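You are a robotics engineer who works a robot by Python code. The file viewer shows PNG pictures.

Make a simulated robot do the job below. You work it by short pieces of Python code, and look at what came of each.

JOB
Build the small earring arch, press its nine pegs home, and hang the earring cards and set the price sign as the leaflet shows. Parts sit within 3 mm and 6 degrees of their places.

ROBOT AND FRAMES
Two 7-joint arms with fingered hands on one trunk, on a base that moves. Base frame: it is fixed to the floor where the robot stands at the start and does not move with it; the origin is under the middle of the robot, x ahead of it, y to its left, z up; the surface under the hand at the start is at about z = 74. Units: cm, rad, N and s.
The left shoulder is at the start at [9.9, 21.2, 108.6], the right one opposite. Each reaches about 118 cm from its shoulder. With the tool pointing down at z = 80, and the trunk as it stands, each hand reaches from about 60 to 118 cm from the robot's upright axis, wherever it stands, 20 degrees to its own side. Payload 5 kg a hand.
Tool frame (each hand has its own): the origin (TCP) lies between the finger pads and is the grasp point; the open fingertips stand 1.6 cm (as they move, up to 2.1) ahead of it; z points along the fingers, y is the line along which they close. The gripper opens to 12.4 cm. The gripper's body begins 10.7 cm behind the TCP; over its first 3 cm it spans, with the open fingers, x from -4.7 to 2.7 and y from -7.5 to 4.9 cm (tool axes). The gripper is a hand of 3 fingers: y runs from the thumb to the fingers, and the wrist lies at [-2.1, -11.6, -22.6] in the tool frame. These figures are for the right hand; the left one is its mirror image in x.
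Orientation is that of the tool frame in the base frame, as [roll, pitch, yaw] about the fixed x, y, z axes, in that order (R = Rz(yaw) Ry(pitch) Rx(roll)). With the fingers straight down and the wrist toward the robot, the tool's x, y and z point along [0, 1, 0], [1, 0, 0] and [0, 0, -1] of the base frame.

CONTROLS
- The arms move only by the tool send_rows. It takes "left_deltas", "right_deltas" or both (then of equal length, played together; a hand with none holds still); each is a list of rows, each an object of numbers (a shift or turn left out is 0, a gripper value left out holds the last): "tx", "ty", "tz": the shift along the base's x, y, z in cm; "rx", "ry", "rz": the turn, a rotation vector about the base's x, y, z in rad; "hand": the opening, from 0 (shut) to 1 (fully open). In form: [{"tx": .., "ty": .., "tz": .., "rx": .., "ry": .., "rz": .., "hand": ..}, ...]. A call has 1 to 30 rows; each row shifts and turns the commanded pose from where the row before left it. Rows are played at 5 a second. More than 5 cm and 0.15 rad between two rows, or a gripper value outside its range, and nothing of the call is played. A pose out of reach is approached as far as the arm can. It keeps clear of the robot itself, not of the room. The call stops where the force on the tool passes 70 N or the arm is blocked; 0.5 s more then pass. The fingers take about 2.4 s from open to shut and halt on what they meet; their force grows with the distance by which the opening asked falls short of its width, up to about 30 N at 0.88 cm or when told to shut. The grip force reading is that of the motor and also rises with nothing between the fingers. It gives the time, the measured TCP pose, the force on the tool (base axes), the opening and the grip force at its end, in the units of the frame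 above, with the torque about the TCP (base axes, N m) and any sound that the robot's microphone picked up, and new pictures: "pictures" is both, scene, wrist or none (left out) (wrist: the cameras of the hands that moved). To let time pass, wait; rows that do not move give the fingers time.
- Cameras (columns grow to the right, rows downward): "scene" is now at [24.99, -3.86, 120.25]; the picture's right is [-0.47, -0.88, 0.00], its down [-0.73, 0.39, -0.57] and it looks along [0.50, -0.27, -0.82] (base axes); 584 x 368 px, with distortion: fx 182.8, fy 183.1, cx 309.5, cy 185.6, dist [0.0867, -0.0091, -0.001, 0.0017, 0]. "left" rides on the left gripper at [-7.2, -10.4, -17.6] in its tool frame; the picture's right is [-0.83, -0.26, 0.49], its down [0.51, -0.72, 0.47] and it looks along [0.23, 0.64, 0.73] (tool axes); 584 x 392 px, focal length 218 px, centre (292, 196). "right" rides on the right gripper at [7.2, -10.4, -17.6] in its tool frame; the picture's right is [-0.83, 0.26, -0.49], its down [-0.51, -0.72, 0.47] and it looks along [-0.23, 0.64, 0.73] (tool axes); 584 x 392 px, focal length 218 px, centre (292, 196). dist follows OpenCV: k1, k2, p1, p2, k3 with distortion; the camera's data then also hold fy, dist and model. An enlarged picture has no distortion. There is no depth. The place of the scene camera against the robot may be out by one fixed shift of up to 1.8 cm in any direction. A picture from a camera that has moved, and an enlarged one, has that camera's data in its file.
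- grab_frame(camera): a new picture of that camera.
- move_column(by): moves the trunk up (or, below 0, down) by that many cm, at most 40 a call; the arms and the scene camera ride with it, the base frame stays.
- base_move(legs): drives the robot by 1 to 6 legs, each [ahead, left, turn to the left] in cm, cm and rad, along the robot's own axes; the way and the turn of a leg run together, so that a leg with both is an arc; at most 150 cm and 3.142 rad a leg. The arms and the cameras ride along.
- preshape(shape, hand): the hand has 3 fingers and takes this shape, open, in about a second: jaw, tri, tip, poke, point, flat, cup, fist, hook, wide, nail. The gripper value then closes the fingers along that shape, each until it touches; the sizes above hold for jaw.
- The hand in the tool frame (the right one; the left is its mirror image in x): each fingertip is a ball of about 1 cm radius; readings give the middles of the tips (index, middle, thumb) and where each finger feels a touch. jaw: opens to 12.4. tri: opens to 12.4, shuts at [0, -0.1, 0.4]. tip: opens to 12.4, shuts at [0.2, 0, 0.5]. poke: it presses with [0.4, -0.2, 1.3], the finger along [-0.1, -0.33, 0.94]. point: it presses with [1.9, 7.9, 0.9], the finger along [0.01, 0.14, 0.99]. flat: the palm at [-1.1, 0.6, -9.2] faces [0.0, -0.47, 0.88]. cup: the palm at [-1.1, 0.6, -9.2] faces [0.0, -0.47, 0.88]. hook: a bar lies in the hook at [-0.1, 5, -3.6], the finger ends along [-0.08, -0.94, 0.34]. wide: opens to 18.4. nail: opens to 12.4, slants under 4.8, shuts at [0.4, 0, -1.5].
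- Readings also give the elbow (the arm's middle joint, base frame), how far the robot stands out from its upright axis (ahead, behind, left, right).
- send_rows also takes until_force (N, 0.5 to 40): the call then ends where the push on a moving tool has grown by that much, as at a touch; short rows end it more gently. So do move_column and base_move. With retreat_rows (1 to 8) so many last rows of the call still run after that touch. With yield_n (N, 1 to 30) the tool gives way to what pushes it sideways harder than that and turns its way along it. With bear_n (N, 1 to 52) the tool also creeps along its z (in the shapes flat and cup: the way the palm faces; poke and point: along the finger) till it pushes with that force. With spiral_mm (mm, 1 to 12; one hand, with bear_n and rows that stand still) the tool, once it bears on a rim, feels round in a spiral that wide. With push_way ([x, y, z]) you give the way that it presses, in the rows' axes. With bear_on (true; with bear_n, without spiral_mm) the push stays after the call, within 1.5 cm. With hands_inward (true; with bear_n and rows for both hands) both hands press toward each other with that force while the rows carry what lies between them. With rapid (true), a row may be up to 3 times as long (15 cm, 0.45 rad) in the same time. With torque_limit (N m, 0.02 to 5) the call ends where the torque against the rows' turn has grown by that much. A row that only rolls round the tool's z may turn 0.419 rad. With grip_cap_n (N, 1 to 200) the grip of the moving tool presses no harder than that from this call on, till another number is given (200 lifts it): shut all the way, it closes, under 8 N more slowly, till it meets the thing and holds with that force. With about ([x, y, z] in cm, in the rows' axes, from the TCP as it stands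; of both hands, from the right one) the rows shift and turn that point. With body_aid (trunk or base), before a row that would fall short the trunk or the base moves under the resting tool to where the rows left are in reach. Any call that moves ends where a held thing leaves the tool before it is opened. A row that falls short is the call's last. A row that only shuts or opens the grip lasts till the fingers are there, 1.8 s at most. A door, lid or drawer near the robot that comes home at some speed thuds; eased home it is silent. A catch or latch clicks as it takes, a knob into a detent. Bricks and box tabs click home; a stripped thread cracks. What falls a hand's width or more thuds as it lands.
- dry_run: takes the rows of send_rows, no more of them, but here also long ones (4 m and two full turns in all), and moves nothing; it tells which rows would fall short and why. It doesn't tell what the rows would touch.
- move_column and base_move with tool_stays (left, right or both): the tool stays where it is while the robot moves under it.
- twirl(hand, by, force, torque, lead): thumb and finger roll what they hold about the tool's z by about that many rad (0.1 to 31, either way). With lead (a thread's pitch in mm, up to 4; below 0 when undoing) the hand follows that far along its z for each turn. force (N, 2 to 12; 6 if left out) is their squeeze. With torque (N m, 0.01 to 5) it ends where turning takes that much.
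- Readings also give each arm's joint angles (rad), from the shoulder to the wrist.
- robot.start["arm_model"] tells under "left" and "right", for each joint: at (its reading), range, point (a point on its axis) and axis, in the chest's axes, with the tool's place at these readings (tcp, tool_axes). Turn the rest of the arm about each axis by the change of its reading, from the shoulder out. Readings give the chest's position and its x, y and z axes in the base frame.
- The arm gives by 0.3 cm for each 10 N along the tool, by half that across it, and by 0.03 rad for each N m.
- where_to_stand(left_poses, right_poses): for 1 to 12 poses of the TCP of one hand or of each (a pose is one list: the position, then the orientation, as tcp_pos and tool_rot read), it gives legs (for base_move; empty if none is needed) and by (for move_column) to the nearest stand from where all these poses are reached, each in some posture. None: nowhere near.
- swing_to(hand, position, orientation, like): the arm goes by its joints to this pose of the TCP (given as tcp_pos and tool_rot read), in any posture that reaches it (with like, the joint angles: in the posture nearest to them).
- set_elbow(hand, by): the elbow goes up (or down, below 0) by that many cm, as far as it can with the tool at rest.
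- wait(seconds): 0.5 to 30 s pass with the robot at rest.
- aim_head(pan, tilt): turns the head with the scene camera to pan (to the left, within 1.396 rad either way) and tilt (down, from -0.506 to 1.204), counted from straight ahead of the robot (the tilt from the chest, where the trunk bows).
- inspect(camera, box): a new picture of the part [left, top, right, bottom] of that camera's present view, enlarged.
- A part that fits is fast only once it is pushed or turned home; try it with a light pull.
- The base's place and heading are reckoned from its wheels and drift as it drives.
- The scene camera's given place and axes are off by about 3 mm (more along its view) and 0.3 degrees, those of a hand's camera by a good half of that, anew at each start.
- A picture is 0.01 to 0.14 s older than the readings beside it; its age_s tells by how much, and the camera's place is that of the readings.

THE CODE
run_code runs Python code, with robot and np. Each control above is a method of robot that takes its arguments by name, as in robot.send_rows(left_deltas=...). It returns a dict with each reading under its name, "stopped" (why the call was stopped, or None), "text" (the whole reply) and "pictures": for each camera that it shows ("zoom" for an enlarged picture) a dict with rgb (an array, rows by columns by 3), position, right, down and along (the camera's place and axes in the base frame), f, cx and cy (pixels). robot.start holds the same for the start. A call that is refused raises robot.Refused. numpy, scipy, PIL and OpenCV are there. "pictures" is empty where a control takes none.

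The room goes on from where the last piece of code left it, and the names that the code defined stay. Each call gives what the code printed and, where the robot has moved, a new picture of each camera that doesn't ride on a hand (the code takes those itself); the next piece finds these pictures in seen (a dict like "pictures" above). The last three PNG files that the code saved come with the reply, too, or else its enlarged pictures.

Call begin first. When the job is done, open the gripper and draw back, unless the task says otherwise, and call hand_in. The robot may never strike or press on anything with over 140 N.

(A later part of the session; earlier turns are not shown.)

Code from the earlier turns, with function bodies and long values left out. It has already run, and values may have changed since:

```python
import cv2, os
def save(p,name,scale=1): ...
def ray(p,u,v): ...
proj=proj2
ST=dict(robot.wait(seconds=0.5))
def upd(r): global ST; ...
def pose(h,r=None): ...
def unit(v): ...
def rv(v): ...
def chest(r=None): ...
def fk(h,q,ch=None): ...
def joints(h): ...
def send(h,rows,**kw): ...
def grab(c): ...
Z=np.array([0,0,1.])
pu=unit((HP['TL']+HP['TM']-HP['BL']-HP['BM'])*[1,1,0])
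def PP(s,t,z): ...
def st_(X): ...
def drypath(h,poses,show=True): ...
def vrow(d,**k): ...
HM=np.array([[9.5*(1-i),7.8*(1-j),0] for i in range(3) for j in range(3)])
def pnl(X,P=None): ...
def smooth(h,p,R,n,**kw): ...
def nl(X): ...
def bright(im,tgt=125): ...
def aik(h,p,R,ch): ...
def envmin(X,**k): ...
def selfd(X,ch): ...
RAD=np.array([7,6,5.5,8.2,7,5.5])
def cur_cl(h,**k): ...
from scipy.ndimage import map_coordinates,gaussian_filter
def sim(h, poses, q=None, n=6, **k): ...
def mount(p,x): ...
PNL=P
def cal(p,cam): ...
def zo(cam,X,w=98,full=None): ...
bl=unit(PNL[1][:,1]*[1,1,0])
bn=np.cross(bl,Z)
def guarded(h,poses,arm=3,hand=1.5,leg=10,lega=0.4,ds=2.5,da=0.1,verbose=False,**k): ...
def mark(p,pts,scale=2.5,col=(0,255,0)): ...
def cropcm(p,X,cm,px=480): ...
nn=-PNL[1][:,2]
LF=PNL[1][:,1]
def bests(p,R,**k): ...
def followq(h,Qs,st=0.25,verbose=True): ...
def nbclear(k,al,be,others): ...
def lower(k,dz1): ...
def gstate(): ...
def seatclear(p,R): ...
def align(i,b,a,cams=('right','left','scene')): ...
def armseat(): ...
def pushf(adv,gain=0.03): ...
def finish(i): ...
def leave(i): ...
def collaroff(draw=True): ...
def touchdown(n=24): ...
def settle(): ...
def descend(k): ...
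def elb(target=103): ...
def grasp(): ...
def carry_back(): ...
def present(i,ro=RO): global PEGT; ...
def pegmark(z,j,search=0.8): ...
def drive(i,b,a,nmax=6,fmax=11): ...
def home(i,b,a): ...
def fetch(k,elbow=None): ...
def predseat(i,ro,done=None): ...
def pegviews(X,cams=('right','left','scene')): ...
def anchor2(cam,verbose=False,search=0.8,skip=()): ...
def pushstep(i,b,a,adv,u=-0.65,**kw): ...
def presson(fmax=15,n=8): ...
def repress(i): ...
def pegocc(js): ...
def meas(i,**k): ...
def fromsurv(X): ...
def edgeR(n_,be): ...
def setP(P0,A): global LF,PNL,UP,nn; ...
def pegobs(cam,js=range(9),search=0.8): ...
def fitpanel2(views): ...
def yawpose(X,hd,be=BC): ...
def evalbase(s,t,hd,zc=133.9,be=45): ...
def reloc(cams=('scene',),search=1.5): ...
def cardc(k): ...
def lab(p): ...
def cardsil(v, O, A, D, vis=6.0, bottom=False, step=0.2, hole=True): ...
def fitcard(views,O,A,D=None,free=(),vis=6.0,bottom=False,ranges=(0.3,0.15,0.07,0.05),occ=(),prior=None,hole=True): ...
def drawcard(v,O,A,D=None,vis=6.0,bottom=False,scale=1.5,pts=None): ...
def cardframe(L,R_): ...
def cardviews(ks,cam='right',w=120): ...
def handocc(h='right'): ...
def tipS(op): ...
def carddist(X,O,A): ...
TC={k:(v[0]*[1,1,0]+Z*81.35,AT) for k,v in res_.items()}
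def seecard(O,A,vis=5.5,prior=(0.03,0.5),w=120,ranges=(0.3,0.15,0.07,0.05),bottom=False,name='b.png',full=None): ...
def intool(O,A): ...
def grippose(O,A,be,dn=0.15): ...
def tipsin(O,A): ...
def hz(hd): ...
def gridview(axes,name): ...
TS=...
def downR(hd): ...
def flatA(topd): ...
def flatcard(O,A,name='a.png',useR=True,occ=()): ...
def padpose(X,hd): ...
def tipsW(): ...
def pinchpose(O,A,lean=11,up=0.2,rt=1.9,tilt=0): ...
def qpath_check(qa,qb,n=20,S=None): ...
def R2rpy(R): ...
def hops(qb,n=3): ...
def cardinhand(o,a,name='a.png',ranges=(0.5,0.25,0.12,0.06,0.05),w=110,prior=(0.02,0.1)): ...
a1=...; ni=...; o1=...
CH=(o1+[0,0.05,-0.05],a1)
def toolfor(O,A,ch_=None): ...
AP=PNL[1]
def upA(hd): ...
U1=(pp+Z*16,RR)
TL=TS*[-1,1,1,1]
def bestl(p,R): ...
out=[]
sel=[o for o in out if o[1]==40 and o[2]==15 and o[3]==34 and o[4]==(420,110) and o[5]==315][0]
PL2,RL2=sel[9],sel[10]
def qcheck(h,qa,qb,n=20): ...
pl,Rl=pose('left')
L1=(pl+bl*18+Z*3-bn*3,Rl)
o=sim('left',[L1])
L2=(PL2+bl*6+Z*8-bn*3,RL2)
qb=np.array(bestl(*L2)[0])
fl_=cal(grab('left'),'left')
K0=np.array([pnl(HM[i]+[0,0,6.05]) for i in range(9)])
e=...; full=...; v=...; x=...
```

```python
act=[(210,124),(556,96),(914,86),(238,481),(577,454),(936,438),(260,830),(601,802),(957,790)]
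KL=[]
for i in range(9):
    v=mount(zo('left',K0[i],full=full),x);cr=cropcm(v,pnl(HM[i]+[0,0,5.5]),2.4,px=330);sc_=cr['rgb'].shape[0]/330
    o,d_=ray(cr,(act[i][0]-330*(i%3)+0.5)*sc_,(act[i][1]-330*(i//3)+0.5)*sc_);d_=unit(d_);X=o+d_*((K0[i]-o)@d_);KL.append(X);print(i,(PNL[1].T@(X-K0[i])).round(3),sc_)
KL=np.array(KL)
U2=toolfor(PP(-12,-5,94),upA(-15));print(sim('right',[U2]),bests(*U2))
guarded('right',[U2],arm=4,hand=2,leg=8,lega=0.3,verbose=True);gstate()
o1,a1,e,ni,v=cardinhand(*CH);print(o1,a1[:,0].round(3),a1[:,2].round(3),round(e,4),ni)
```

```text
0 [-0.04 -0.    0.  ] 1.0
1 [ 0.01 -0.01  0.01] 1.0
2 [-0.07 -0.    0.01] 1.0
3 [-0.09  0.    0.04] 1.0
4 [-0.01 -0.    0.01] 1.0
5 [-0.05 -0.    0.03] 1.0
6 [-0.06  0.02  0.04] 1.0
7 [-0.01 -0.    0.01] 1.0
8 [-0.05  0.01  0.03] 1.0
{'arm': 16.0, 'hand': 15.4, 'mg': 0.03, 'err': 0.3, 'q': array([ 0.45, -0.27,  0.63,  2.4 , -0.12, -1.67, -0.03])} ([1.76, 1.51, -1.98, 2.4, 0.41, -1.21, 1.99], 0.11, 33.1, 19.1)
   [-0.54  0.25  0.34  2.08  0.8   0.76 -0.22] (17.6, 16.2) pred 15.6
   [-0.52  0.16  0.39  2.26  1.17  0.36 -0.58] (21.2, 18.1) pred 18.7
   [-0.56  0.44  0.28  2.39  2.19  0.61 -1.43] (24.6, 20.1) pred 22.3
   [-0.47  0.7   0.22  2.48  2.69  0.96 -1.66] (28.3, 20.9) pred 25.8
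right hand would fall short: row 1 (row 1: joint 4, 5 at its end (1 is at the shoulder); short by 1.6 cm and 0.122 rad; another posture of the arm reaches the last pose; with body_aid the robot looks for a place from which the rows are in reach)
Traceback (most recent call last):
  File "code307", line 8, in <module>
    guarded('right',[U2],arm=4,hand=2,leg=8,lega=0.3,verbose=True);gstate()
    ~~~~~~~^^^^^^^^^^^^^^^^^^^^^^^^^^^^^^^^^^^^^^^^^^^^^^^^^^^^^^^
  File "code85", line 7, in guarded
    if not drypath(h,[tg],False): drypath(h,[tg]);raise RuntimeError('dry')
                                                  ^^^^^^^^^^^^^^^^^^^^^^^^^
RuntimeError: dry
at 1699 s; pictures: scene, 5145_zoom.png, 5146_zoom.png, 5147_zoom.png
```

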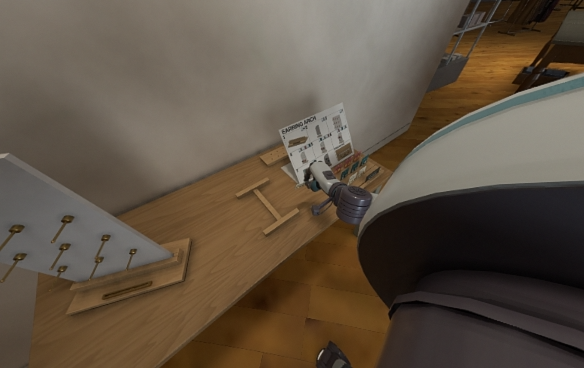

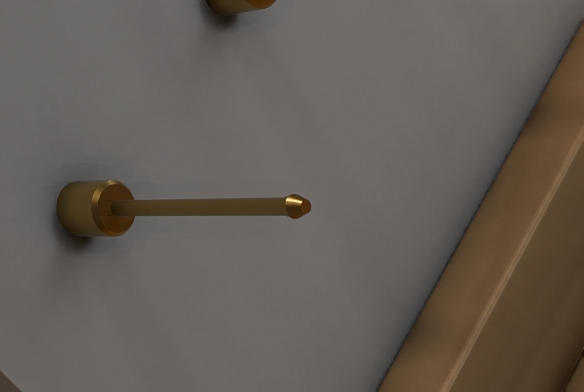

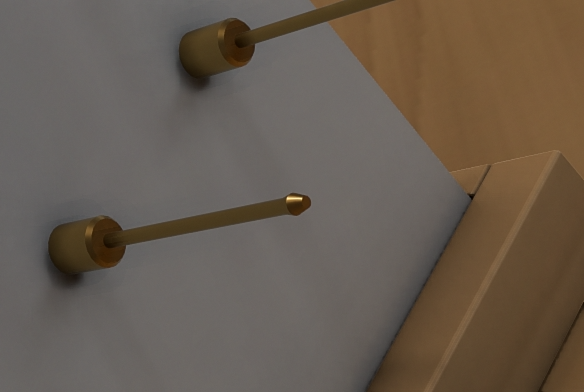

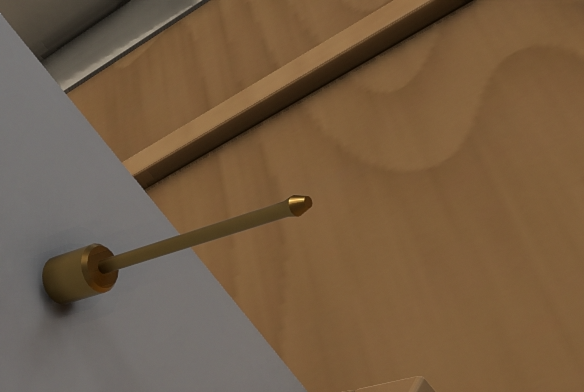

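```python
gstate();ch=chest();print(ch[0])
def fams(p,R,ch_=None,mmin=0.15,**k):
    o=aik('right',p,R,ch_ or ch)
    if o is None: return []
    Q,mg,X=o;cl=np.minimum((envmin(X,**k)-RAD).min(1),(selfd(X[:,1:],ch_ or ch)-RAD[1:]).min(1)+2);out=[]
    for name,m in [('A',(Q[:,5]<0)),('B',(Q[:,5]>0))]:
        m=m&(cl>3)&(mg>mmin)
        if m.any():
            j=np.where(m)[0][mg[m].argmax()];out.append((name,Q[j].round(2).tolist(),round(float(mg[j]),2),round(float(cl[j]),1),'Ez',X[m,1,2].min().round(0),X[m,1,2].max().round(0)))
    return out
for k in ['c0','c1','p0','p2']:
    print(k,*fams(*pinchpose(*TC[k])),sep='\n   ')
for i in (0,2,6,8):
    for tl in (0,20):
        print(i,tl,*fams(*toolfor(pnl(HM[i]+[0,0,6 if tl==0 else 3.4]),rv(-LF*np.radians(tl))@AP),pegs=False),sep='\n   ')
print((rv(-LF*np.radians(20))@AP)[:,0]@nn,LF,nn)
```

```text
op 0.14 gf 11.5 [[0.26, 0.13, 0.42], None, [0.21, 0.08, 0.42]] [0.43, 0.84, 0.41] [0.03, -0.75, 0.31] None z 94.53
[-14.98   2.2  134.01]
c0
   ('A', [-0.39, 0.63, 0.81, 1.77, 1.25, -0.86, -0.22], 0.75, 15.2, 'Ez', np.float64(87.0), np.float64(145.0))
   ('B', [0.65, 1.82, -1.48, 1.77, 1.65, 0.35, 0.32], 0.75, 15.2, 'Ez', np.float64(87.0), np.float64(145.0))
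c1
   ('A', [-0.22, 0.6, 0.92, 1.59, 1.27, -1.04, -0.44], 0.92, 15.1, 'Ez', np.float64(90.0), np.float64(143.0))
   ('B', [0.8, 1.8, -1.61, 1.59, 1.19, 0.36, 0.77], 0.77, 15.1, 'Ez', np.float64(90.0), np.float64(143.0))
p0
   ('A', [-0.25, 0.8, 0.63, 1.63, 1.21, -0.79, -0.11], 0.88, 13.1, 'Ez', np.float64(89.0), np.float64(144.0))
   ('B', [1.04, 1.7, -1.63, 1.63, 1.53, 0.1, 0.4], 0.86, 13.6, 'Ez', np.float64(89.0), np.float64(144.0))
p2
   ('A', [-0.07, 0.88, 0.71, 1.19, 1.46, -0.93, -0.56], 1.08, 12.9, 'Ez', np.float64(96.0), np.float64(138.0))
   ('B', [0.63, 1.63, -1.31, 1.19, 0.51, 0.41, 1.48], 0.93, 13.6, 'Ez', np.float64(96.0), np.float64(138.0))
0
   0
   ('A', [2.07, -0.06, -1.88, 1.44, 1.18, -1.64, 2.41], 0.34, 8.5, 'Ez', np.float64(133.0), np.float64(155.0))
   ('B', [2.07, -0.06, -1.88, 1.44, -1.96, 1.64, -0.73], 0.34, 8.5, 'Ez', np.float64(133.0), np.float64(155.0))
0
   20
   ('A', [2.1, -0.16, -2.04, 1.45, 1.0, -1.75, 2.51], 0.24, 10.2, 'Ez', np.float64(139.0), np.float64(149.0))
   ('B', [2.1, -0.16, -2.04, 1.45, -2.15, 1.74, -0.63], 0.24, 10.2, 'Ez', np.float64(139.0), np.float64(149.0))
2
   0
   ('A', [2.22, 0.17, -2.0, 1.91, 1.24, -1.6, 2.64], 0.36, 12.9, 'Ez', np.float64(139.0), np.float64(164.0))
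   ('B', [2.3, 0.13, -2.07, 1.91, -1.84, 1.52, -0.47], 0.49, 13.4, 'Ez', np.float64(139.0), np.float64(164.0))
2
   20
   ('A', [2.27, 0.03, -2.15, 1.93, 1.08, -1.76, 2.79], 0.22, 13.2, 'Ez', np.float64(148.0), np.float64(155.0))
   ('B', [2.33, -0.02, -2.22, 1.93, -2.0, 1.68, -0.32], 0.33, 13.8, 'Ez', np.float64(148.0), np.float64(160.0))
6
   0
   ('A', [1.67, -0.06, -1.8, 1.32, 0.78, -1.65, 2.38], 0.35, 4.8, 'Ez', np.float64(99.0), np.float64(139.0))
   ('B', [1.67, -0.06, -1.8, 1.32, -2.37, 1.65, -0.76], 0.35, 4.8, 'Ez', np.float64(115.0), np.float64(139.0))
6
   20
   ('A', [1.71, -0.16, -2.01, 1.27, 0.63, -1.75, 2.51], 0.24, 8.5, 'Ez', np.float64(98.0), np.float64(130.0))
   ('B', [1.71, -0.16, -2.01, 1.27, -2.51, 1.75, -0.64], 0.24, 8.5, 'Ez', np.float64(98.0), np.float64(130.0))
8
   0
   ('A', [1.8, 0.19, -1.97, 1.8, 0.85, -1.68, 2.65], 0.33, 8.4, 'Ez', np.float64(90.0), np.float64(141.0))
   ('B', [1.94, 0.12, -2.13, 1.8, -2.16, 1.55, -0.39], 0.43, 8.0, 'Ez', np.float64(90.0), np.float64(146.0))
8
   20
   ('A', [0.6, -0.09, -0.79, 1.76, -0.91, -1.69, 1.41], 0.31, 15.9, 'Ez', np.float64(89.0), np.float64(133.0))
   ('B', [0.6, -0.09, -0.79, 1.76, 2.23, 1.69, -1.73], 0.31, 15.9, 'Ez', np.float64(89.0), np.float64(139.0))
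-0.3420201433256681 [ 0.55  0.84 -0.  ] [ 0.84 -0.55  0.02]
at 1699 s; pictures: none, as the robot has not moved
```

```python
x0,y0,h0=ST['robot x, y, heading'];cp0,cR0=chest()
def chest_at(s,t,hd,dz=0):
    X=PP(s,t,0);h=np.radians(hd)+np.arctan2(pu[1],pu[0]);Rr=rv([0,0,h-h0])
    return X+Rr@(cp0-np.array([x0,y0,0]))+Z*dz,Rr@cR0
TP=[pinchpose(*TC[k]) for k in ['c0','c1','p0','p2','t2']];TP+= [(p+Z*12,R) for p,R in TP[:1]+TP[3:4]]
HP=[toolfor(pnl(HM[i]+[0,0,w_]),rv(-LF*np.radians(tl))@AP) for i in (0,2,6,8) for w_,tl in ((9,0),(3.4,20))]
def score(ch_,poses,**k):
    m=9
    for p,R in poses:
        f=[x for x in fams(p,R,ch_,mmin=0,**k) if x[0]=='A'];m=min(m,f[0][2] if f else -1)
    return m
for s_ in (-70,-62,-55):
    for t_ in (20,28,36):
        print(s_,t_,[(hd,score(chest_at(s_,t_,hd),TP),score(chest_at(s_,t_,hd),HP,pegs=False)) for hd in (12,-5,-20,25)])
print(ST['text'][-900:])
```

```text
-70 20 [(12, 0.59, 0.22), (-5, 0.65, -1), (-20, 0.75, -1), (25, 0.59, 0.16)]
-70 28 [(12, 0.78, 0.2), (-5, 0.75, 0.15), (-20, 0.46, -1), (25, 0.75, 0.21)]
-70 36 [(12, -1, 0.23), (-5, -1, 0.26), (-20, -1, 0.08), (25, -1, 0.16)]
-62 20 [(12, 0.49, 0.1), (-5, 0.53, -1), (-20, 0.61, -1), (25, 0.51, 0.09)]
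-62 28 [(12, 0.69, 0.14), (-5, 0.72, 0.1), (-20, 0.8, -1), (25, 0.69, 0.07)]
-62 36 [(12, 0.59, 0.14), (-5, 0.48, 0.18), (-20, -1, 0.06), (25, 0.51, 0.03)]
-55 20 [(12, 0.44, 0.04), (-5, 0.45, -1), (-20, 0.52, -1), (25, 0.47, -1)]
-55 28 [(12, 0.64, 0.02), (-5, 0.65, 0.05), (-20, 0.71, -1), (25, 0.63, -1)]
-55 36 [(12, 0.7, 0.01), (-5, 0.72, 0.13), (-20, 0.52, 0.02), (25, 0.63, -1)]
int angles: [1.089, 0.789, -0.531, 1.107, 2.129, -1.166, -1.559]
left_elbow: [11.07, 57.59, 110.97]
right_tcp_pos: [29.9, -39.13, 94.53]
right_tool_rot: [2.548, -0.248, 1.08]
right_wrist_force: [-0.8, -0.1, 0.1]
right_moment: [-0.02, 0.02, 0.01]
right_opening: 0.14
right_grip_force: 11.5
right_shape: tip
right_fingertips: [[0.43, 0.84, 0.41], [-1.3, -0.3, -7.1], [0.03, -0.75, 0.31]]
right_touch: [[0.26, 0.13, 0.42], -, [0.21, 0.08, 0.42]]
right_joint angles: [-0.471, 0.705, 0.218, 2.478, 2.693, 0.96, -1.658]
right_elbow: [-32.11, -51.81, 104.93]
right joints allow a turn about the tool's z of: [2.269, -1.222]
trunk travel left (down, up): [-52.0, 4.3]
robot x, y, heading: [-16.9, 2.27, 0.055]
stands out: [88.2, 26.8, 65.9, 62.1]
chest position: [-14.98, 2.2, 134.01]
chest axes: [[0.9578, 0.0531, -0.2824], [-0.0555, 0.9985, -0.0002], [0.282, 0.0159, 0.9593]]
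head pan, tilt: [-0.906, 0.84]
at 1699 s; pictures: none, as the robot has not moved
```

```python
qa=joints('right');q1=qa.copy();q1[5]=0.03;q1[3]=2.35;q1[0]=-0.35
q2=q1.copy();q2[4]=-0.3;q2[6]=q1[6]+(q1[4]-q2[4]);q2[5]=-0.1
print(qcheck('right',qa,q1),q2,st_(fk('right',q1)[0]),st_(fk('right',q2)[0]))
followq('right',np.linspace(qa,q1,3));gstate()
qa=joints('right');q2=qa.copy();q2[4]=-0.3;q2[6]=qa[6]+(qa[4]-q2[4]);q2[5]=-0.15
print(qcheck('right',qa,q2))
p,R,_,_=fk('right',q2)
r=upd(robot.swing_to(hand='right',position=p.tolist(),orientation=R2rpy(R),like=q2.tolist()));print(joints('right'),q2,r['stopped']);gstate()
```

```text
(24.4, 16.3, [[8.0, -64.0, 95.0], [9.0, -61.0, 96.0], [9.0, -58.0, 97.0], [8.0, -56.0, 98.0], [7.0, -53.0, 100.0], [6.0, -51.0, 101.0], [5.0, -49.0, 102.0]]) [-0.35  0.7   0.22  2.35 -0.3  -0.1   1.33] [-14.55   3.34 102.85] [-13.76   2.17 101.79]
[-0.44  0.81  0.19  2.42  2.57  0.55 -1.48] [-0.41  0.7   0.22  2.41  2.69  0.5  -1.66] (26.8, 22.7)
[-0.35  0.72  0.21  2.34  2.37  0.04 -1.33] [-0.35  0.7   0.22  2.35  2.69  0.03 -1.66] (24.3, 25.2)
  op 0.15 gf 12.2 [[0.33, 0.21, 0.38], None, [0.32, 0.07, 0.39]] [0.43, 0.84, 0.41] [0.03, -0.75, 0.31] None z 102.89
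(24.3, 21.8, [[4.0, -49.0, 103.0], [4.0, -48.0, 103.0], [3.0, -48.0, 103.0], [3.0, -48.0, 102.0], [3.0, -48.0, 101.0], [4.0, -49.0, 101.0], [6.0, -50.0, 101.0]])
[-0.34  0.71  0.21  2.34 -0.22 -0.15  1.25] [-0.35  0.72  0.21  2.34 -0.3  -0.15  1.33] None
  op 0.08 gf 11.6 [[0.28, 0.21, 0.36], None, [0.21, 0.14, 0.41]] [0.42, 0.8, 0.48] [0.03, -0.75, 0.31] None z 100.96
at 1707 s; pictures: scene
```

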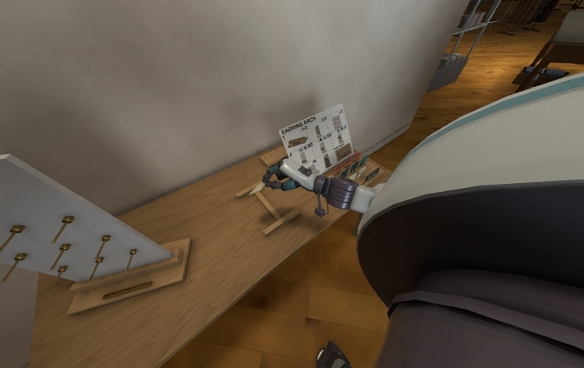

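```python
RT=[(PP(-13,-42,93),upA(5)),(PP(-5,-18,93),upA(10)),(PP(-2,5,92),upA(15)),(PP(-13,28,92),upA(0))]
for O,A in RT+[(pnl(HM[8]+[0,0,14]),AP)]: print(*fams(*toolfor(O,A)),sep='\n    ')
pts=[toolfor(*x) for x in RT[2:]]+[toolfor(pnl(HM[8]+[0,0,14]),AP)]
for n in (1,2,3): print(sim('right',pts[:n]))
print(drypath('right',pts))
```

```text
('A', [-0.35, 0.85, 0.88, 1.76, 1.25, -1.07, -0.0], 0.75, 24.8, 'Ez', np.float64(92.0), np.float64(155.0))
    ('B', [0.73, 1.94, -1.28, 1.76, -0.06, 0.11, 2.12], 0.63, 26.8, 'Ez', np.float64(92.0), np.float64(155.0))
('A', [-0.55, 1.36, 0.53, 2.02, 0.96, -0.69, 0.84], 0.5, 27.2, 'Ez', np.float64(88.0), np.float64(157.0))
    ('B', [-0.55, 1.36, 0.53, 2.02, -2.18, 0.69, -2.3], 0.5, 27.2, 'Ez', np.float64(89.0), np.float64(157.0))
('A', [1.93, 1.25, -2.13, 2.1, 0.58, -0.75, 1.59], 0.42, 27.0, 'Ez', np.float64(87.0), np.float64(152.0))
    ('B', [0.75, 1.18, -0.74, 2.1, -2.49, 1.0, -2.0], 0.38, 26.8, 'Ez', np.float64(89.0), np.float64(141.0))
('A', [2.03, 0.58, -2.28, 2.27, 0.57, -1.35, 2.5], 0.24, 16.0, 'Ez', np.float64(86.0), np.float64(142.0))
    ('B', [2.03, 0.58, -2.28, 2.27, -2.58, 1.35, -0.64], 0.24, 16.0, 'Ez', np.float64(122.0), np.float64(142.0))
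('A', [1.77, 0.09, -1.96, 1.85, 0.88, -1.78, 2.76], 0.23, 8.8, 'Ez', np.float64(124.0), np.float64(133.0))
    ('B', [1.95, -0.01, -2.14, 1.85, -2.09, 1.6, -0.25], 0.4, 9.8, 'Ez', np.float64(124.0), np.float64(147.0))
{'arm': 23.3, 'hand': 18.8, 'mg': 0.17, 'err': 0.0, 'q': array([ 0.6 ,  1.1 , -0.53,  2.09,  0.65, -1.07,  1.03])}
{'arm': 17.8, 'hand': 14.1, 'mg': 0.17, 'err': 0.0, 'q': array([ 0.72,  0.56, -0.83,  2.27,  0.09, -1.76,  1.41])}
{'arm': 14.9, 'hand': 2.9, 'mg': 0.03, 'err': 0.0, 'q': array([ 0.62, -0.13, -0.84,  1.85, -0.62, -1.98,  1.45])}
every row is in reach
True
at 1707 s; pictures: scene
```

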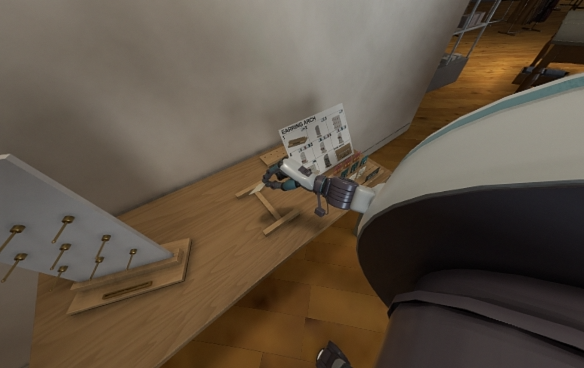

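```python
guarded('right',pts[:2],arm=4,hand=2,leg=9,lega=0.3,verbose=True);gstate()
upd(robot.wait(seconds=1))
o1,a1,e,ni,v=cardinhand(*CH);print(o1,a1[:,0].round(3),a1[:,2].round(3),round(e,4),ni,ST['right_elbow'])
```

```text
[-0.19  1.02  0.04  2.33 -0.04 -0.51  1.34] (23.4, 22.8) pred 23.4
   [ 0.21  1.2  -0.3   2.25  0.31 -0.77  1.27] (24.8, 21.7) pred 23.8
   [ 0.58  1.09 -0.51  2.09  0.66 -1.08  1.02] (24.5, 18.8) pred 24.6
   [ 0.62  0.93 -0.59  2.2   0.45 -1.32  1.19] (22.1, 19.0) pred 21.9
   [ 0.67  0.74 -0.69  2.26  0.26 -1.54  1.31] (18.1, 19.2) pred 18.2
   [ 0.71  0.55 -0.81  2.27  0.08 -1.77  1.39] (18.0, 14.2) pred 17.8
  op 0.09 gf 11.8 [[0.29, 0.18, 0.46], None, [0.23, 0.1, 0.36]] [0.42, 0.8, 0.48] [0.03, -0.75, 0.31] None z 92.83
[ 2.11 -0.41  1.06] [ 0.24  0.07 -0.97] [-0.2  -0.97 -0.11] 0.0025 110 [8.67, -40.28, 96.19]
at 1716 s; pictures: scene, a.png
```

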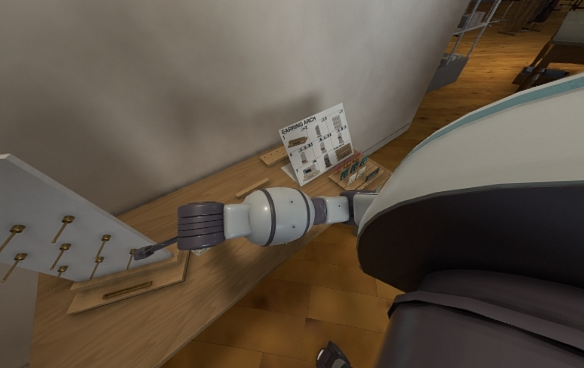

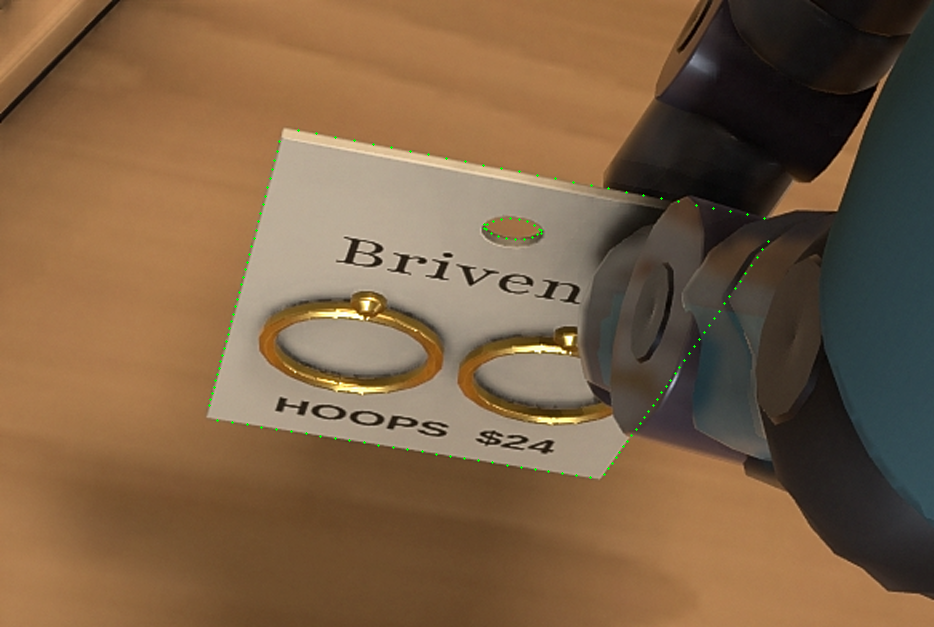

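```python
CH=(o1,a1)
def elbscan(p,R,zs=(90,95,100,105,110,115,120,125,130,135,140,145,150,155)):
    Q,mg,X=aik('right',p,R,ch);m=(Q[:,5]<0)&(Q[:,2]<0.5);Q,mg,X=Q[m],mg[m],X[m]
    cl=np.minimum((envmin(X,pegs=False)-RAD).min(1),(selfd(X[:,1:],ch)-RAD[1:]).min(1)+2);o=[]
    for z_ in zs:
        k=(np.abs(X[:,1,2]-z_)<2.6)&(cl>2)
        o.append('%.2f'%mg[k].max() if k.any() else ' -- ')
    return ' '.join(o)
print('        ',' '.join('%4d'%z for z in range(90,156,5)))
for i in (8,7,6,5,3,2,0):
    for w_,tl in ((12,0),(6,0),(3.4,17)):
        print(i,'%4.1f'%w_,'%2d'%tl,elbscan(*toolfor(pnl(HM[i]+[0,0,w_]),rv(-LF*np.radians(tl))@AP)))
```

```text
90   95  100  105  110  115  120  125  130  135  140  145  150  155
8 12.0  0 0.16  --   --   --   --  0.04 0.12 0.21 0.21 0.13 0.06  --   --   -- 
8  6.0  0 0.20 0.04  --  0.01 0.05 0.11 0.18 0.27 0.30 0.23 0.16 0.08  --   -- 
8  3.4 17 0.31 0.11 0.01  --   --   --  0.06 0.12 0.17 0.13 0.02  --   --   -- 
7 12.0  0 0.14 0.14  --   --  0.04 0.09 0.19 0.27 0.30 0.24 0.16 0.10  --   -- 
7  6.0  0  --  0.19 0.07 0.06 0.11 0.16 0.25 0.33 0.37 0.32 0.24 0.17 0.01  -- 
7  3.4 17 0.24 0.27 0.11 0.05 0.04 0.07 0.12 0.20 0.25 0.20 0.11  --   --   -- 
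6 12.0  0  --  0.09 0.13 0.08 0.11 0.17 0.25 0.28 0.24 0.19 0.11  --   --   -- 
6  6.0  0  --  0.08 0.18 0.15 0.18 0.24 0.31 0.34 0.31 0.25 0.16 0.02  --   -- 
6  3.4 17  --  0.17 0.22 0.17 0.14 0.17 0.22 0.26 0.22 0.14 0.00  --   --   -- 
5 12.0  0 0.05  --   --   --   --   --   --  0.03 0.13 0.21 0.20 0.14 0.08 0.04
5  6.0  0 0.10 0.05  --   --   --   --  0.02 0.08 0.17 0.28 0.30 0.23 0.18 0.12
5  3.4 17 0.23 0.07  --   --   --   --   --   --  0.03 0.12 0.18 0.13 0.04  -- 
3 12.0  0  --   --  0.04  --   --  0.01 0.08 0.15 0.26 0.28 0.24 0.18 0.08  -- 
3  6.0  0  --   --  0.10 0.05 0.03 0.07 0.14 0.23 0.31 0.34 0.30 0.23 0.13  -- 
3  3.4 17  --   --  0.16 0.10 0.04 0.04 0.07 0.13 0.22 0.25 0.20 0.12  --   -- 
2 12.0  0  --   --   --   --   --   --   --   --   --  0.04 0.16 0.24 0.23 0.18
2  6.0  0  --   --   --   --   --   --   --   --   --  0.10 0.22 0.33 0.31 0.27
2  3.4 17  --  0.14  --   --   --   --   --   --   --   --  0.06 0.16 0.21 0.15
0 12.0  0  --   --   --   --   --   --   --   --  0.07 0.16 0.28 0.27 0.22 0.15
0  6.0  0  --   --   --  0.00  --   --   --  0.04 0.14 0.23 0.34 0.33 0.27 0.20
0  3.4 17  --   --  0.06 0.09  --   --   --   --  0.05 0.14 0.26 0.25 0.18 0.08
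at 1716 s; pictures: none, as the robot has not moved
```

```python
def elb_to(z,h='right',tol=2):
    for _ in range(4):
        d=z-ST[h+'_elbow'][2]
        if abs(d)<tol: break
        z0=ST[h+'_elbow'][2]
        try: upd(robot.set_elbow(hand=h,by=float(np.clip(d,-20,20))))
        except robot.Refused as e: print(e);break
        if abs(ST[h+'_elbow'][2]-z0)<0.5: break
    print('elbow',ST[h+'_elbow'],joints(h))
elb_to(128);gstate()
P14=toolfor(pnl(HM[8]+[0,-4,13]),rv([0,0,0.15])@AP);P12=toolfor(pnl(HM[8]+[0,0,12]),AP)
print(sim('right',[P14,P12]),drypath('right',[P14,P12]))
def pegclear(p,R,skip=(),S=None):
    S=TS if S is None else S;X=(S[:,:3]@R.T+p-PNL[0])@PNL[1];m=99
    for i in range(9):
        if i in skip: continue
        d=np.hypot(X[:,0]-HM[i][0],X[:,1]-HM[i][1])
        m=min(m,(np.hypot(d,np.maximum(X[:,2]-5.8,0))-0.27-S[:,3]).min(),(np.hypot(np.maximum(d-0.72,0),np.maximum(X[:,2]-1.35,0))-S[:,3]).min())
    inside=np.abs(X[:,1])<13.5
    return round(float(m),2),round(float((X[:,2]-S[:,3])[inside].min()) if inside.any() else 99,2)
for i in (8,7):
    for w_,tl in ((12,0),(9,0),(7.5,0),(6,0),(5,0),(4.5,10),(3.4,15),(3.4,20)): print(i,w_,tl,pegclear(*toolfor(pnl(HM[i]+[0,0,w_]),rv(-LF*np.radians(tl))@AP)))
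```

```text
elbow [27.36, -45.6, 127.85] [ 1.74  0.71 -1.97  2.27  0.5  -1.5   2.26]
  op 0.08 gf 12.1 [[0.26, 0.09, 0.37], None, [0.3, -0.01, 0.44]] [0.51, 0.67, 0.44] [0.21, -0.8, 0.36] None z 92.84
every row is in reach
{'arm': 8.7, 'hand': 2.6, 'mg': 0.09, 'err': 0.0, 'q': array([ 1.57,  0.17, -1.79,  1.84,  0.66, -1.92,  2.62])} True
8 12 0 (3.53, 7.71)
8 9 0 (1.75, 4.71)
8 7.5 0 (0.94, 3.21)
8 6 0 (0.84, 1.71)
8 5 0 (0.72, 0.71)
8 4.5 10 (0.67, 0.95)
8 3.4 15 (0.67, 0.25)
8 3.4 20 (0.69, 0.67)
7 12 0 (2.66, 7.71)
7 9 0 (0.09, 4.71)
7 7.5 0 (-0.28, 3.21)
7 6 0 (-0.28, 1.71)
7 5 0 (-0.28, 0.71)
7 4.5 10 (-0.13, 0.95)
7 3.4 15 (-0.13, 0.25)
7 3.4 20 (-0.19, 0.67)
at 1720 s; pictures: scene
```

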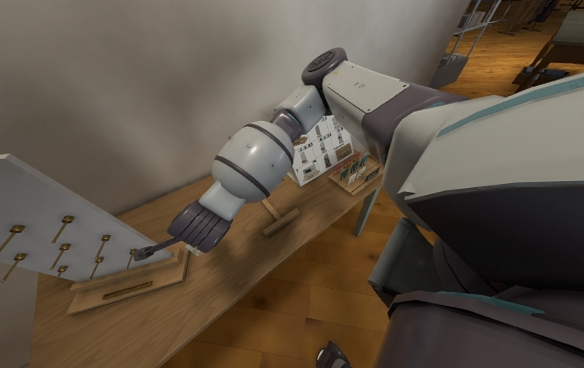

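```python
guarded('right',[P14],arm=4,hand=1.5,leg=7,lega=0.25,verbose=True);elb_to(128)
P9=toolfor(pnl(HM[8]+[0,0,9]),AP)
smooth('right',*P12,5);print(joints('right'),ST['right_elbow'])
smooth('right',*P9,5);upd(robot.wait(seconds=0.5));elb_to(128,tol=3);gstate()
def hole_now():
    pp,RR=pose('right');return pp+RR@CH[0],RR@CH[1]
O,A=hole_now();print(PNL[1].T@(O-pnl(HM[8])))
fr=grab('right');vr=zo('right',O+nn*1.5-Z*0.5,w=120,full=fr);save(drawcard(vr,O,A,vis=7.3,bottom=True,scale=2,pts=K0),'a.png')
x,fl_=anchor2('left');vl=mount(zo('left',O+nn*1.5,w=150,full=fl_),x);save(drawcard(vl,O,A,vis=7.3,bottom=True,scale=2,pts=KL),'b.png');print(x)
```

```text
[ 1.7   0.55 -1.93  2.21  0.53 -1.64  2.39] (18.1, 10.0) pred 18.0
   [ 1.64  0.41 -1.88  2.12  0.56 -1.76  2.48] (15.3, 6.0) pred 15.2
   [ 1.6   0.26 -1.84  2.    0.6  -1.86  2.57] (12.6, 3.9) pred 12.6
elbow [35.55, -22.07, 128.53] [ 1.78  0.19 -2.02  2.    0.75 -1.74  2.73]
[ 1.74  0.11 -1.96  1.84  0.83 -1.79  2.76] [35.37, -17.86, 126.67]
elbow [35.56, -19.89, 127.95] [ 1.76  0.15 -1.96  1.83  0.82 -1.75  2.72]
  op 0.06 gf 11.5 [[0.31, 0.08, 0.42], None, [0.2, 0.04, 0.42]] [0.42, 0.79, 0.3] [0.09, -0.83, 0.37] [-0.27, -0.21, -0.45] z 90.93
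[ 0.1  -0.02  9.24]
[-0.13 -0.05  0.1   0.   -0.   -0.  ]
at 1728 s; pictures: scene, a.png, b.png
```

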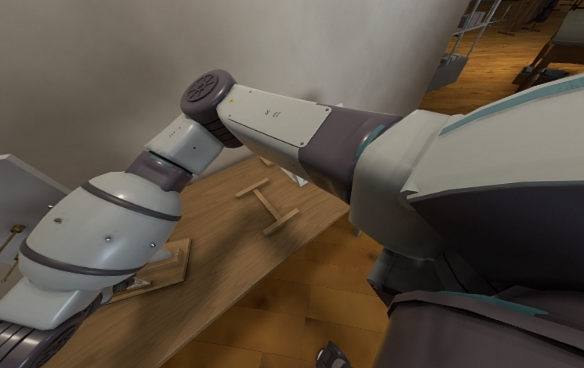

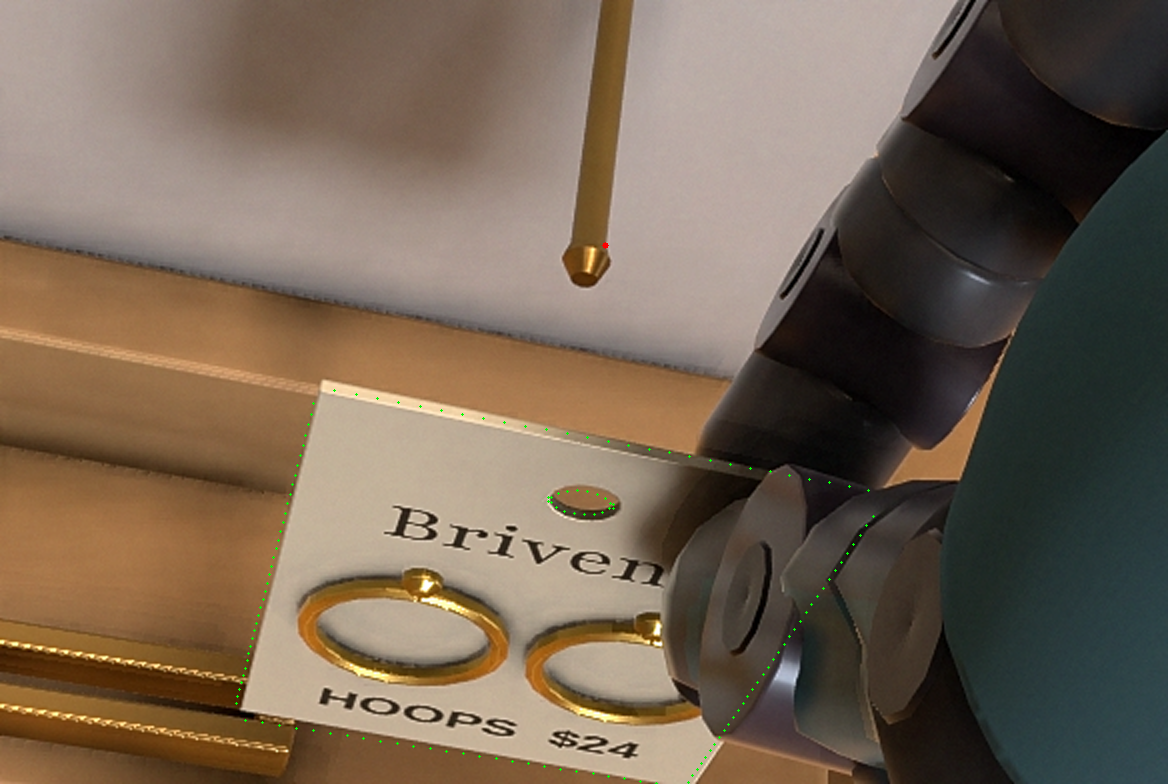

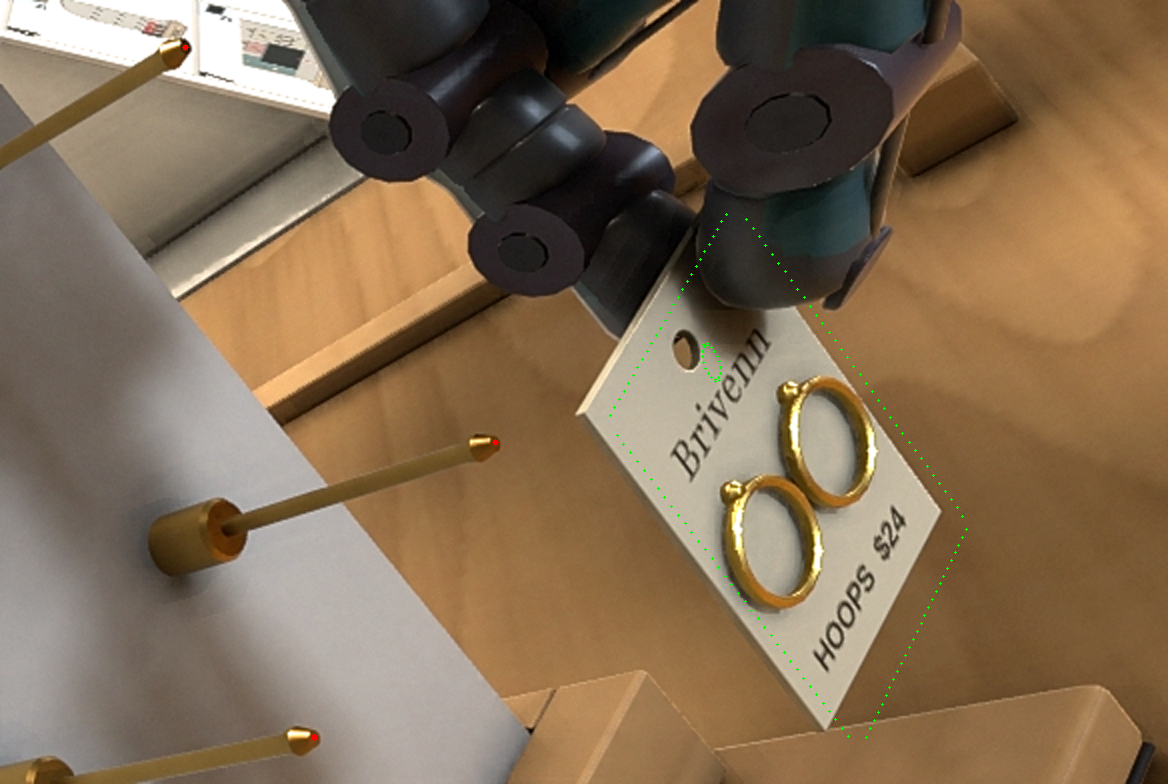

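```python
def edgesearch(v,U,N,rad,W=None,cap=0.25):
    L=gaussian_filter(lab(v)[...,:4].astype(np.float32),(0.9,0.9,0));gy,gx=np.gradient(L,axis=(0,1));H_,W_=L.shape[:2]
    W=np.ones(len(U)) if W is None else W
    def sc(sh):
        P_=U[None]+sh[:,None]-0.5;x=P_[...,0].ravel();y=P_[...,1].ravel();g=0
        for c_ in range(L.shape[2]):
            g=g+(map_coordinates(gx[...,c_],[y,x],order=1).reshape(P_.shape[:2])*N[:,0]+map_coordinates(gy[...,c_],[y,x],order=1).reshape(P_.shape[:2])*N[:,1])**2
        g=np.sqrt(g);return (np.sqrt(np.minimum(g,cap))*W).sum(1)/W.sum()
    a=np.arange(-rad,rad+0.1,1.0);G=np.stack(np.meshgrid(a,a),-1).reshape(-1,2);s=sc(G);b=G[s.argmax()];far=np.linalg.norm(G-b,axis=1)>4
    a=np.arange(-1.2,1.21,0.2);G2=b+np.stack(np.meshgrid(a,a),-1).reshape(-1,2);s2=sc(G2)
    return G2[s2.argmax()],float(s2.max()),float(s[far].max()) if far.any() else 0
def normals(U):
    T=np.roll(U,-1,0)-np.roll(U,1,0);N=np.stack([T[:,1],-T[:,0]],1);return N/(np.linalg.norm(N,axis=1,keepdims=True)+1e-9)
def holeshift(v,O,A,rg=0.6):
    t=np.arange(40)*np.pi/20;ring=lambda o:proj(v,O+np.stack([0.325*np.cos(t),0.325*np.sin(t),o+0*t],1)@A.T)
    Uf,Ub=ring(0.05),ring(-0.05);ins=np.array([cv2.pointPolygonTest(Uf.astype(np.float32),(float(u[0]),float(u[1])),True)>1 for u in Ub])
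    U=np.vstack([Uf,Ub[ins]]);N=np.vstack([normals(Uf),normals(Ub)[ins]]);k=v['f']/((O-v['position'])@v['along'])
    sh,s,s2=edgesearch(v,U,N,int(rg*k));return sh,s,s2,U
PROF=[(6.05,0.15),(5.76,0.275),(5.72,0.275),(5.47,0.19)]
def knobsil(v,K,hide=None,L=3.0):
    t=np.arange(36)*np.pi/18;ax=-nn;Pm=PNL[1]
    rings=[K+ax*(w-6.05)+np.stack([r*np.cos(t),r*np.sin(t)],1)@Pm[:,:2].T for w,r in PROF]
    hull=cv2.convexHull(proj(v,np.vstack(rings)).astype(np.float32))[:,0].astype(float)
    d=np.r_[0,np.cumsum(np.linalg.norm(np.diff(np.vstack([hull,hull[:1]]),axis=0),axis=1))];s=np.linspace(0,d[-1],40,endpoint=False);h2=np.vstack([hull,hull[:1]])
    U=np.stack([np.interp(s,d,h2[:,0]),np.interp(s,d,h2[:,1])],1);N=normals(U)
    side=unit(np.cross(ax,K-v['position']));ws=np.arange(-0.8,-L,-0.12)
    R1,R2=[proj(v,K+ax*ws[:,None]+side*sg*0.19) for sg in(1,-1)];n_=unit(R1[0]-R2[0])
    poly=np.array([proj(v,K+ax*w+side*sg*0.19)[0] for w,sg in[(-0.4,1),(-0.4,-1),(-2,-1),(-2,1)]],np.float32)
    keep=np.array([cv2.pointPolygonTest(poly,(float(u[0]),float(u[1])),False)<0 for u in U])
    U=np.vstack([U[keep],R1,R2]);N=np.vstack([N[keep],np.tile(n_,(2*len(ws),1))]);kn=np.r_[np.ones(keep.sum()),np.zeros(2*len(ws))]>0
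    ok=(U[:,0]>5)&(U[:,0]<579)&(U[:,1]>5)&(U[:,1]<387)
    if hide is not None: ok&=np.array([cv2.pointPolygonTest(hide,(float(u[0]),float(u[1])),True)<-3 for u in U])
    return U[ok],N[ok],kn[ok],n_
def cardpoly(v,O,A): return proj(v,O+np.array([(1.15,2.75,-0.05),(1.15,-2.75,-0.05),(-6.35,-2.75,0),(-6.35,2.75,0)])@A.T).astype(np.float32)
def jac(v,X): return np.stack([(proj(v,X+e*0.01)[0]-proj(v,X)[0])/0.01 for e in np.eye(3)],1)
def dots(v,sets,scale=1.6):
    im=cv2.resize(bright(v['rgb'],115),None,fx=scale,fy=scale,interpolation=cv2.INTER_CUBIC)
    for U,col in sets:
        for u in np.atleast_2d(U)*scale-0.5: cv2.circle(im,(int(round(u[0])),int(round(u[1]))),1,col,-1)
    return im
EST=dict(dL=np.zeros(3),dR=np.zeros(3))
def relmeas(i,name='a.png',rg=0.7,hole=True):
    # hole minus knob tip, in panel axes (up,left,out); model errors of the last look are carried as starting guesses
    O,A=hole_now();fr=grab('right');x,fl_=anchor2('left')
    OL=O+EST['dL'];vl=mount(zo('left',(OL*2+KL[i])/3,w=98,full=fl_),x)
    KR=K0[i]+EST['dR'];vr=zo('right',(O+KR)/2,w=98,full=fr)
    shl,sl,sl2,Ul=holeshift(vl,OL,A,rg);shr,sr,sr2,Ur=holeshift(vr,O,A,0.25)
    Uk,Nk,kn,n_=knobsil(vr,KR,cardpoly(vr,O,A)+shr.astype(np.float32));k=vr['f']/((KR-vr['position'])@vr['along'])
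    full_=kn.sum()>=24
    shk,sk,sk2=edgesearch(vr,Uk,Nk,int(rg*k),W=np.where(kn,1.5,0.7))
    if not full_: shk=n_*(shk@n_)
    Jl,Jr=jac(vl,OL),jac(vr,O);Jk=jac(vr,KR)
    # unknown: true relative vector r = H-K
    rows=[];rhs=[];kl=np.linalg.norm(Jl,2);kr=np.linalg.norm(Jr,2)
    rows.append(Jl/kl);rhs.append((Jl@(OL-KL[i])+shl)/kl)
    b=Jr@(O-KR)+shr-Jr@np.linalg.pinv(Jk)@shk
    if full_: rows.append(Jr/kr);rhs.append(b/kr)
    else: rows.append((n_@Jr)[None]/kr);rhs.append([n_@b/kr])
    M=np.vstack(rows);y=np.concatenate(rhs);r=np.linalg.lstsq(M,y,rcond=None)[0];res=np.abs(M@r-y).max()
    EST['dL']=KL[i]+r-O;EST['dR']=O+np.linalg.pinv(Jr)@shr-r-K0[i]
    a=dots(vl,[(Ul+shl,(0,255,0)),(knobsil(vl,KL[i])[0],(255,0,0))],1.3);b=dots(vr,[(Ur+shr,(0,255,0)),(Uk+shk,(255,0,0))],1.3)
    if name: save(np.vstack([a,b]),name)
    rp=PNL[1].T@r
    print('rel(up,left,gap)',rp.round(3),'res %.3f'%res,'scores L %.2f/%.2f R %.2f/%.2f K %.2f/%.2f'%(sl,sl2,sr,sr2,sk,sk2),'full' if full_ else 'lat',(np.linalg.pinv(Jr)@shr).round(2))
    return rp
rp=relmeas(8)
```

```text
rel(up,left,gap) [ 0.43 -0.2   2.85] res 0.007 scores L 0.45/0.32 R 0.40/0.31 K 0.47/0.42 full [ 0.01 -0.05  0.03]
at 1728 s; pictures: a.png
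```

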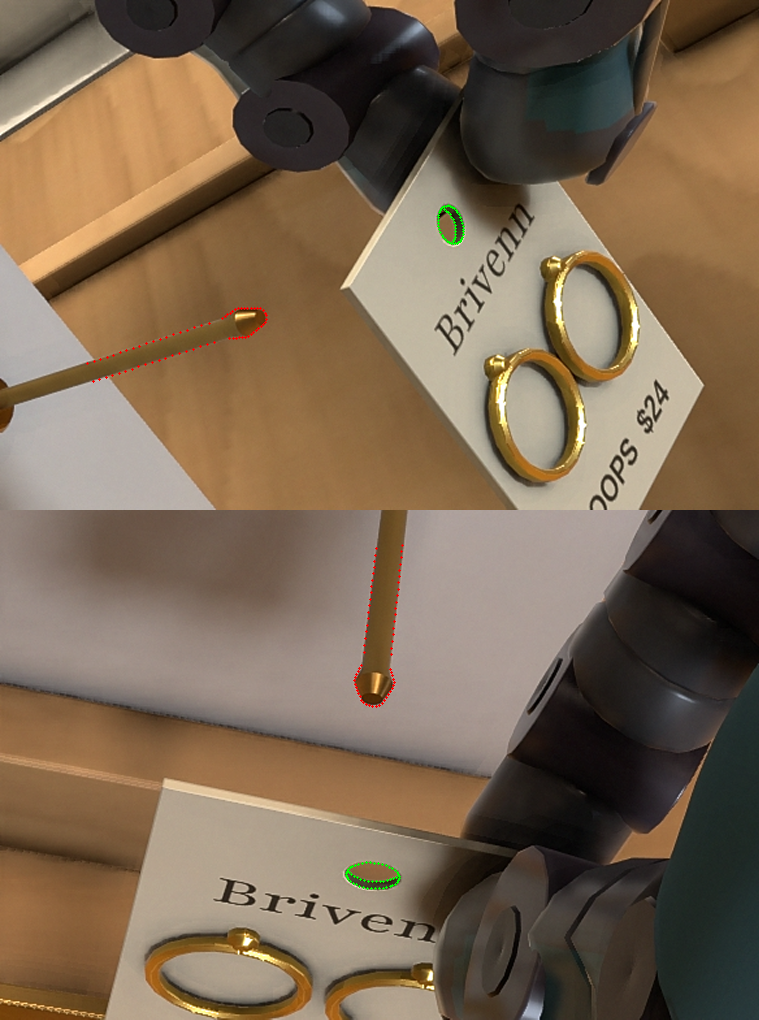

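```python
def pmove(d,n=None,settle=2,**kw):
    d=PNL[1]@np.array(d,float);n=n or max(1,int(np.ceil(np.linalg.norm(d)/0.4)))
    return send('right',[vrow(d/n)]*n+[{}]*settle,**kw)
pmove(np.array([0,0,1.3])-rp);rp=relmeas(8,'a.png',rg=0.45)
pmove(np.array([0,0,0.45])-rp);rp=relmeas(8,'b.png',rg=0.35);gstate();print(joints('right'))
```

```text
rel(up,left,gap) [0.02 0.01 1.34] res 0.000 scores L 0.45/0.31 R 0.41/0.31 K 0.46/0.40 full [ 0.04 -0.06  0.04]
rel(up,left,gap) [-0.04 -0.05  0.57] res 0.000 scores L 0.46/0.32 R 0.42/0.31 K 0.45/0.42 lat [-0.08  0.1  -0.08]
  op 0.12 gf 12.0 [[0.22, 0.1, 0.43], None, [0.23, 0.01, 0.34]] [0.4, 0.7, 0.34] [-0.04, -0.81, 0.27] [-0.35, 0.27, -0.02] z 90.67
[ 1.77  0.17 -1.98  1.81  0.81 -1.71  2.7 ]
at 1730 s; pictures: scene, a.png, b.png
```

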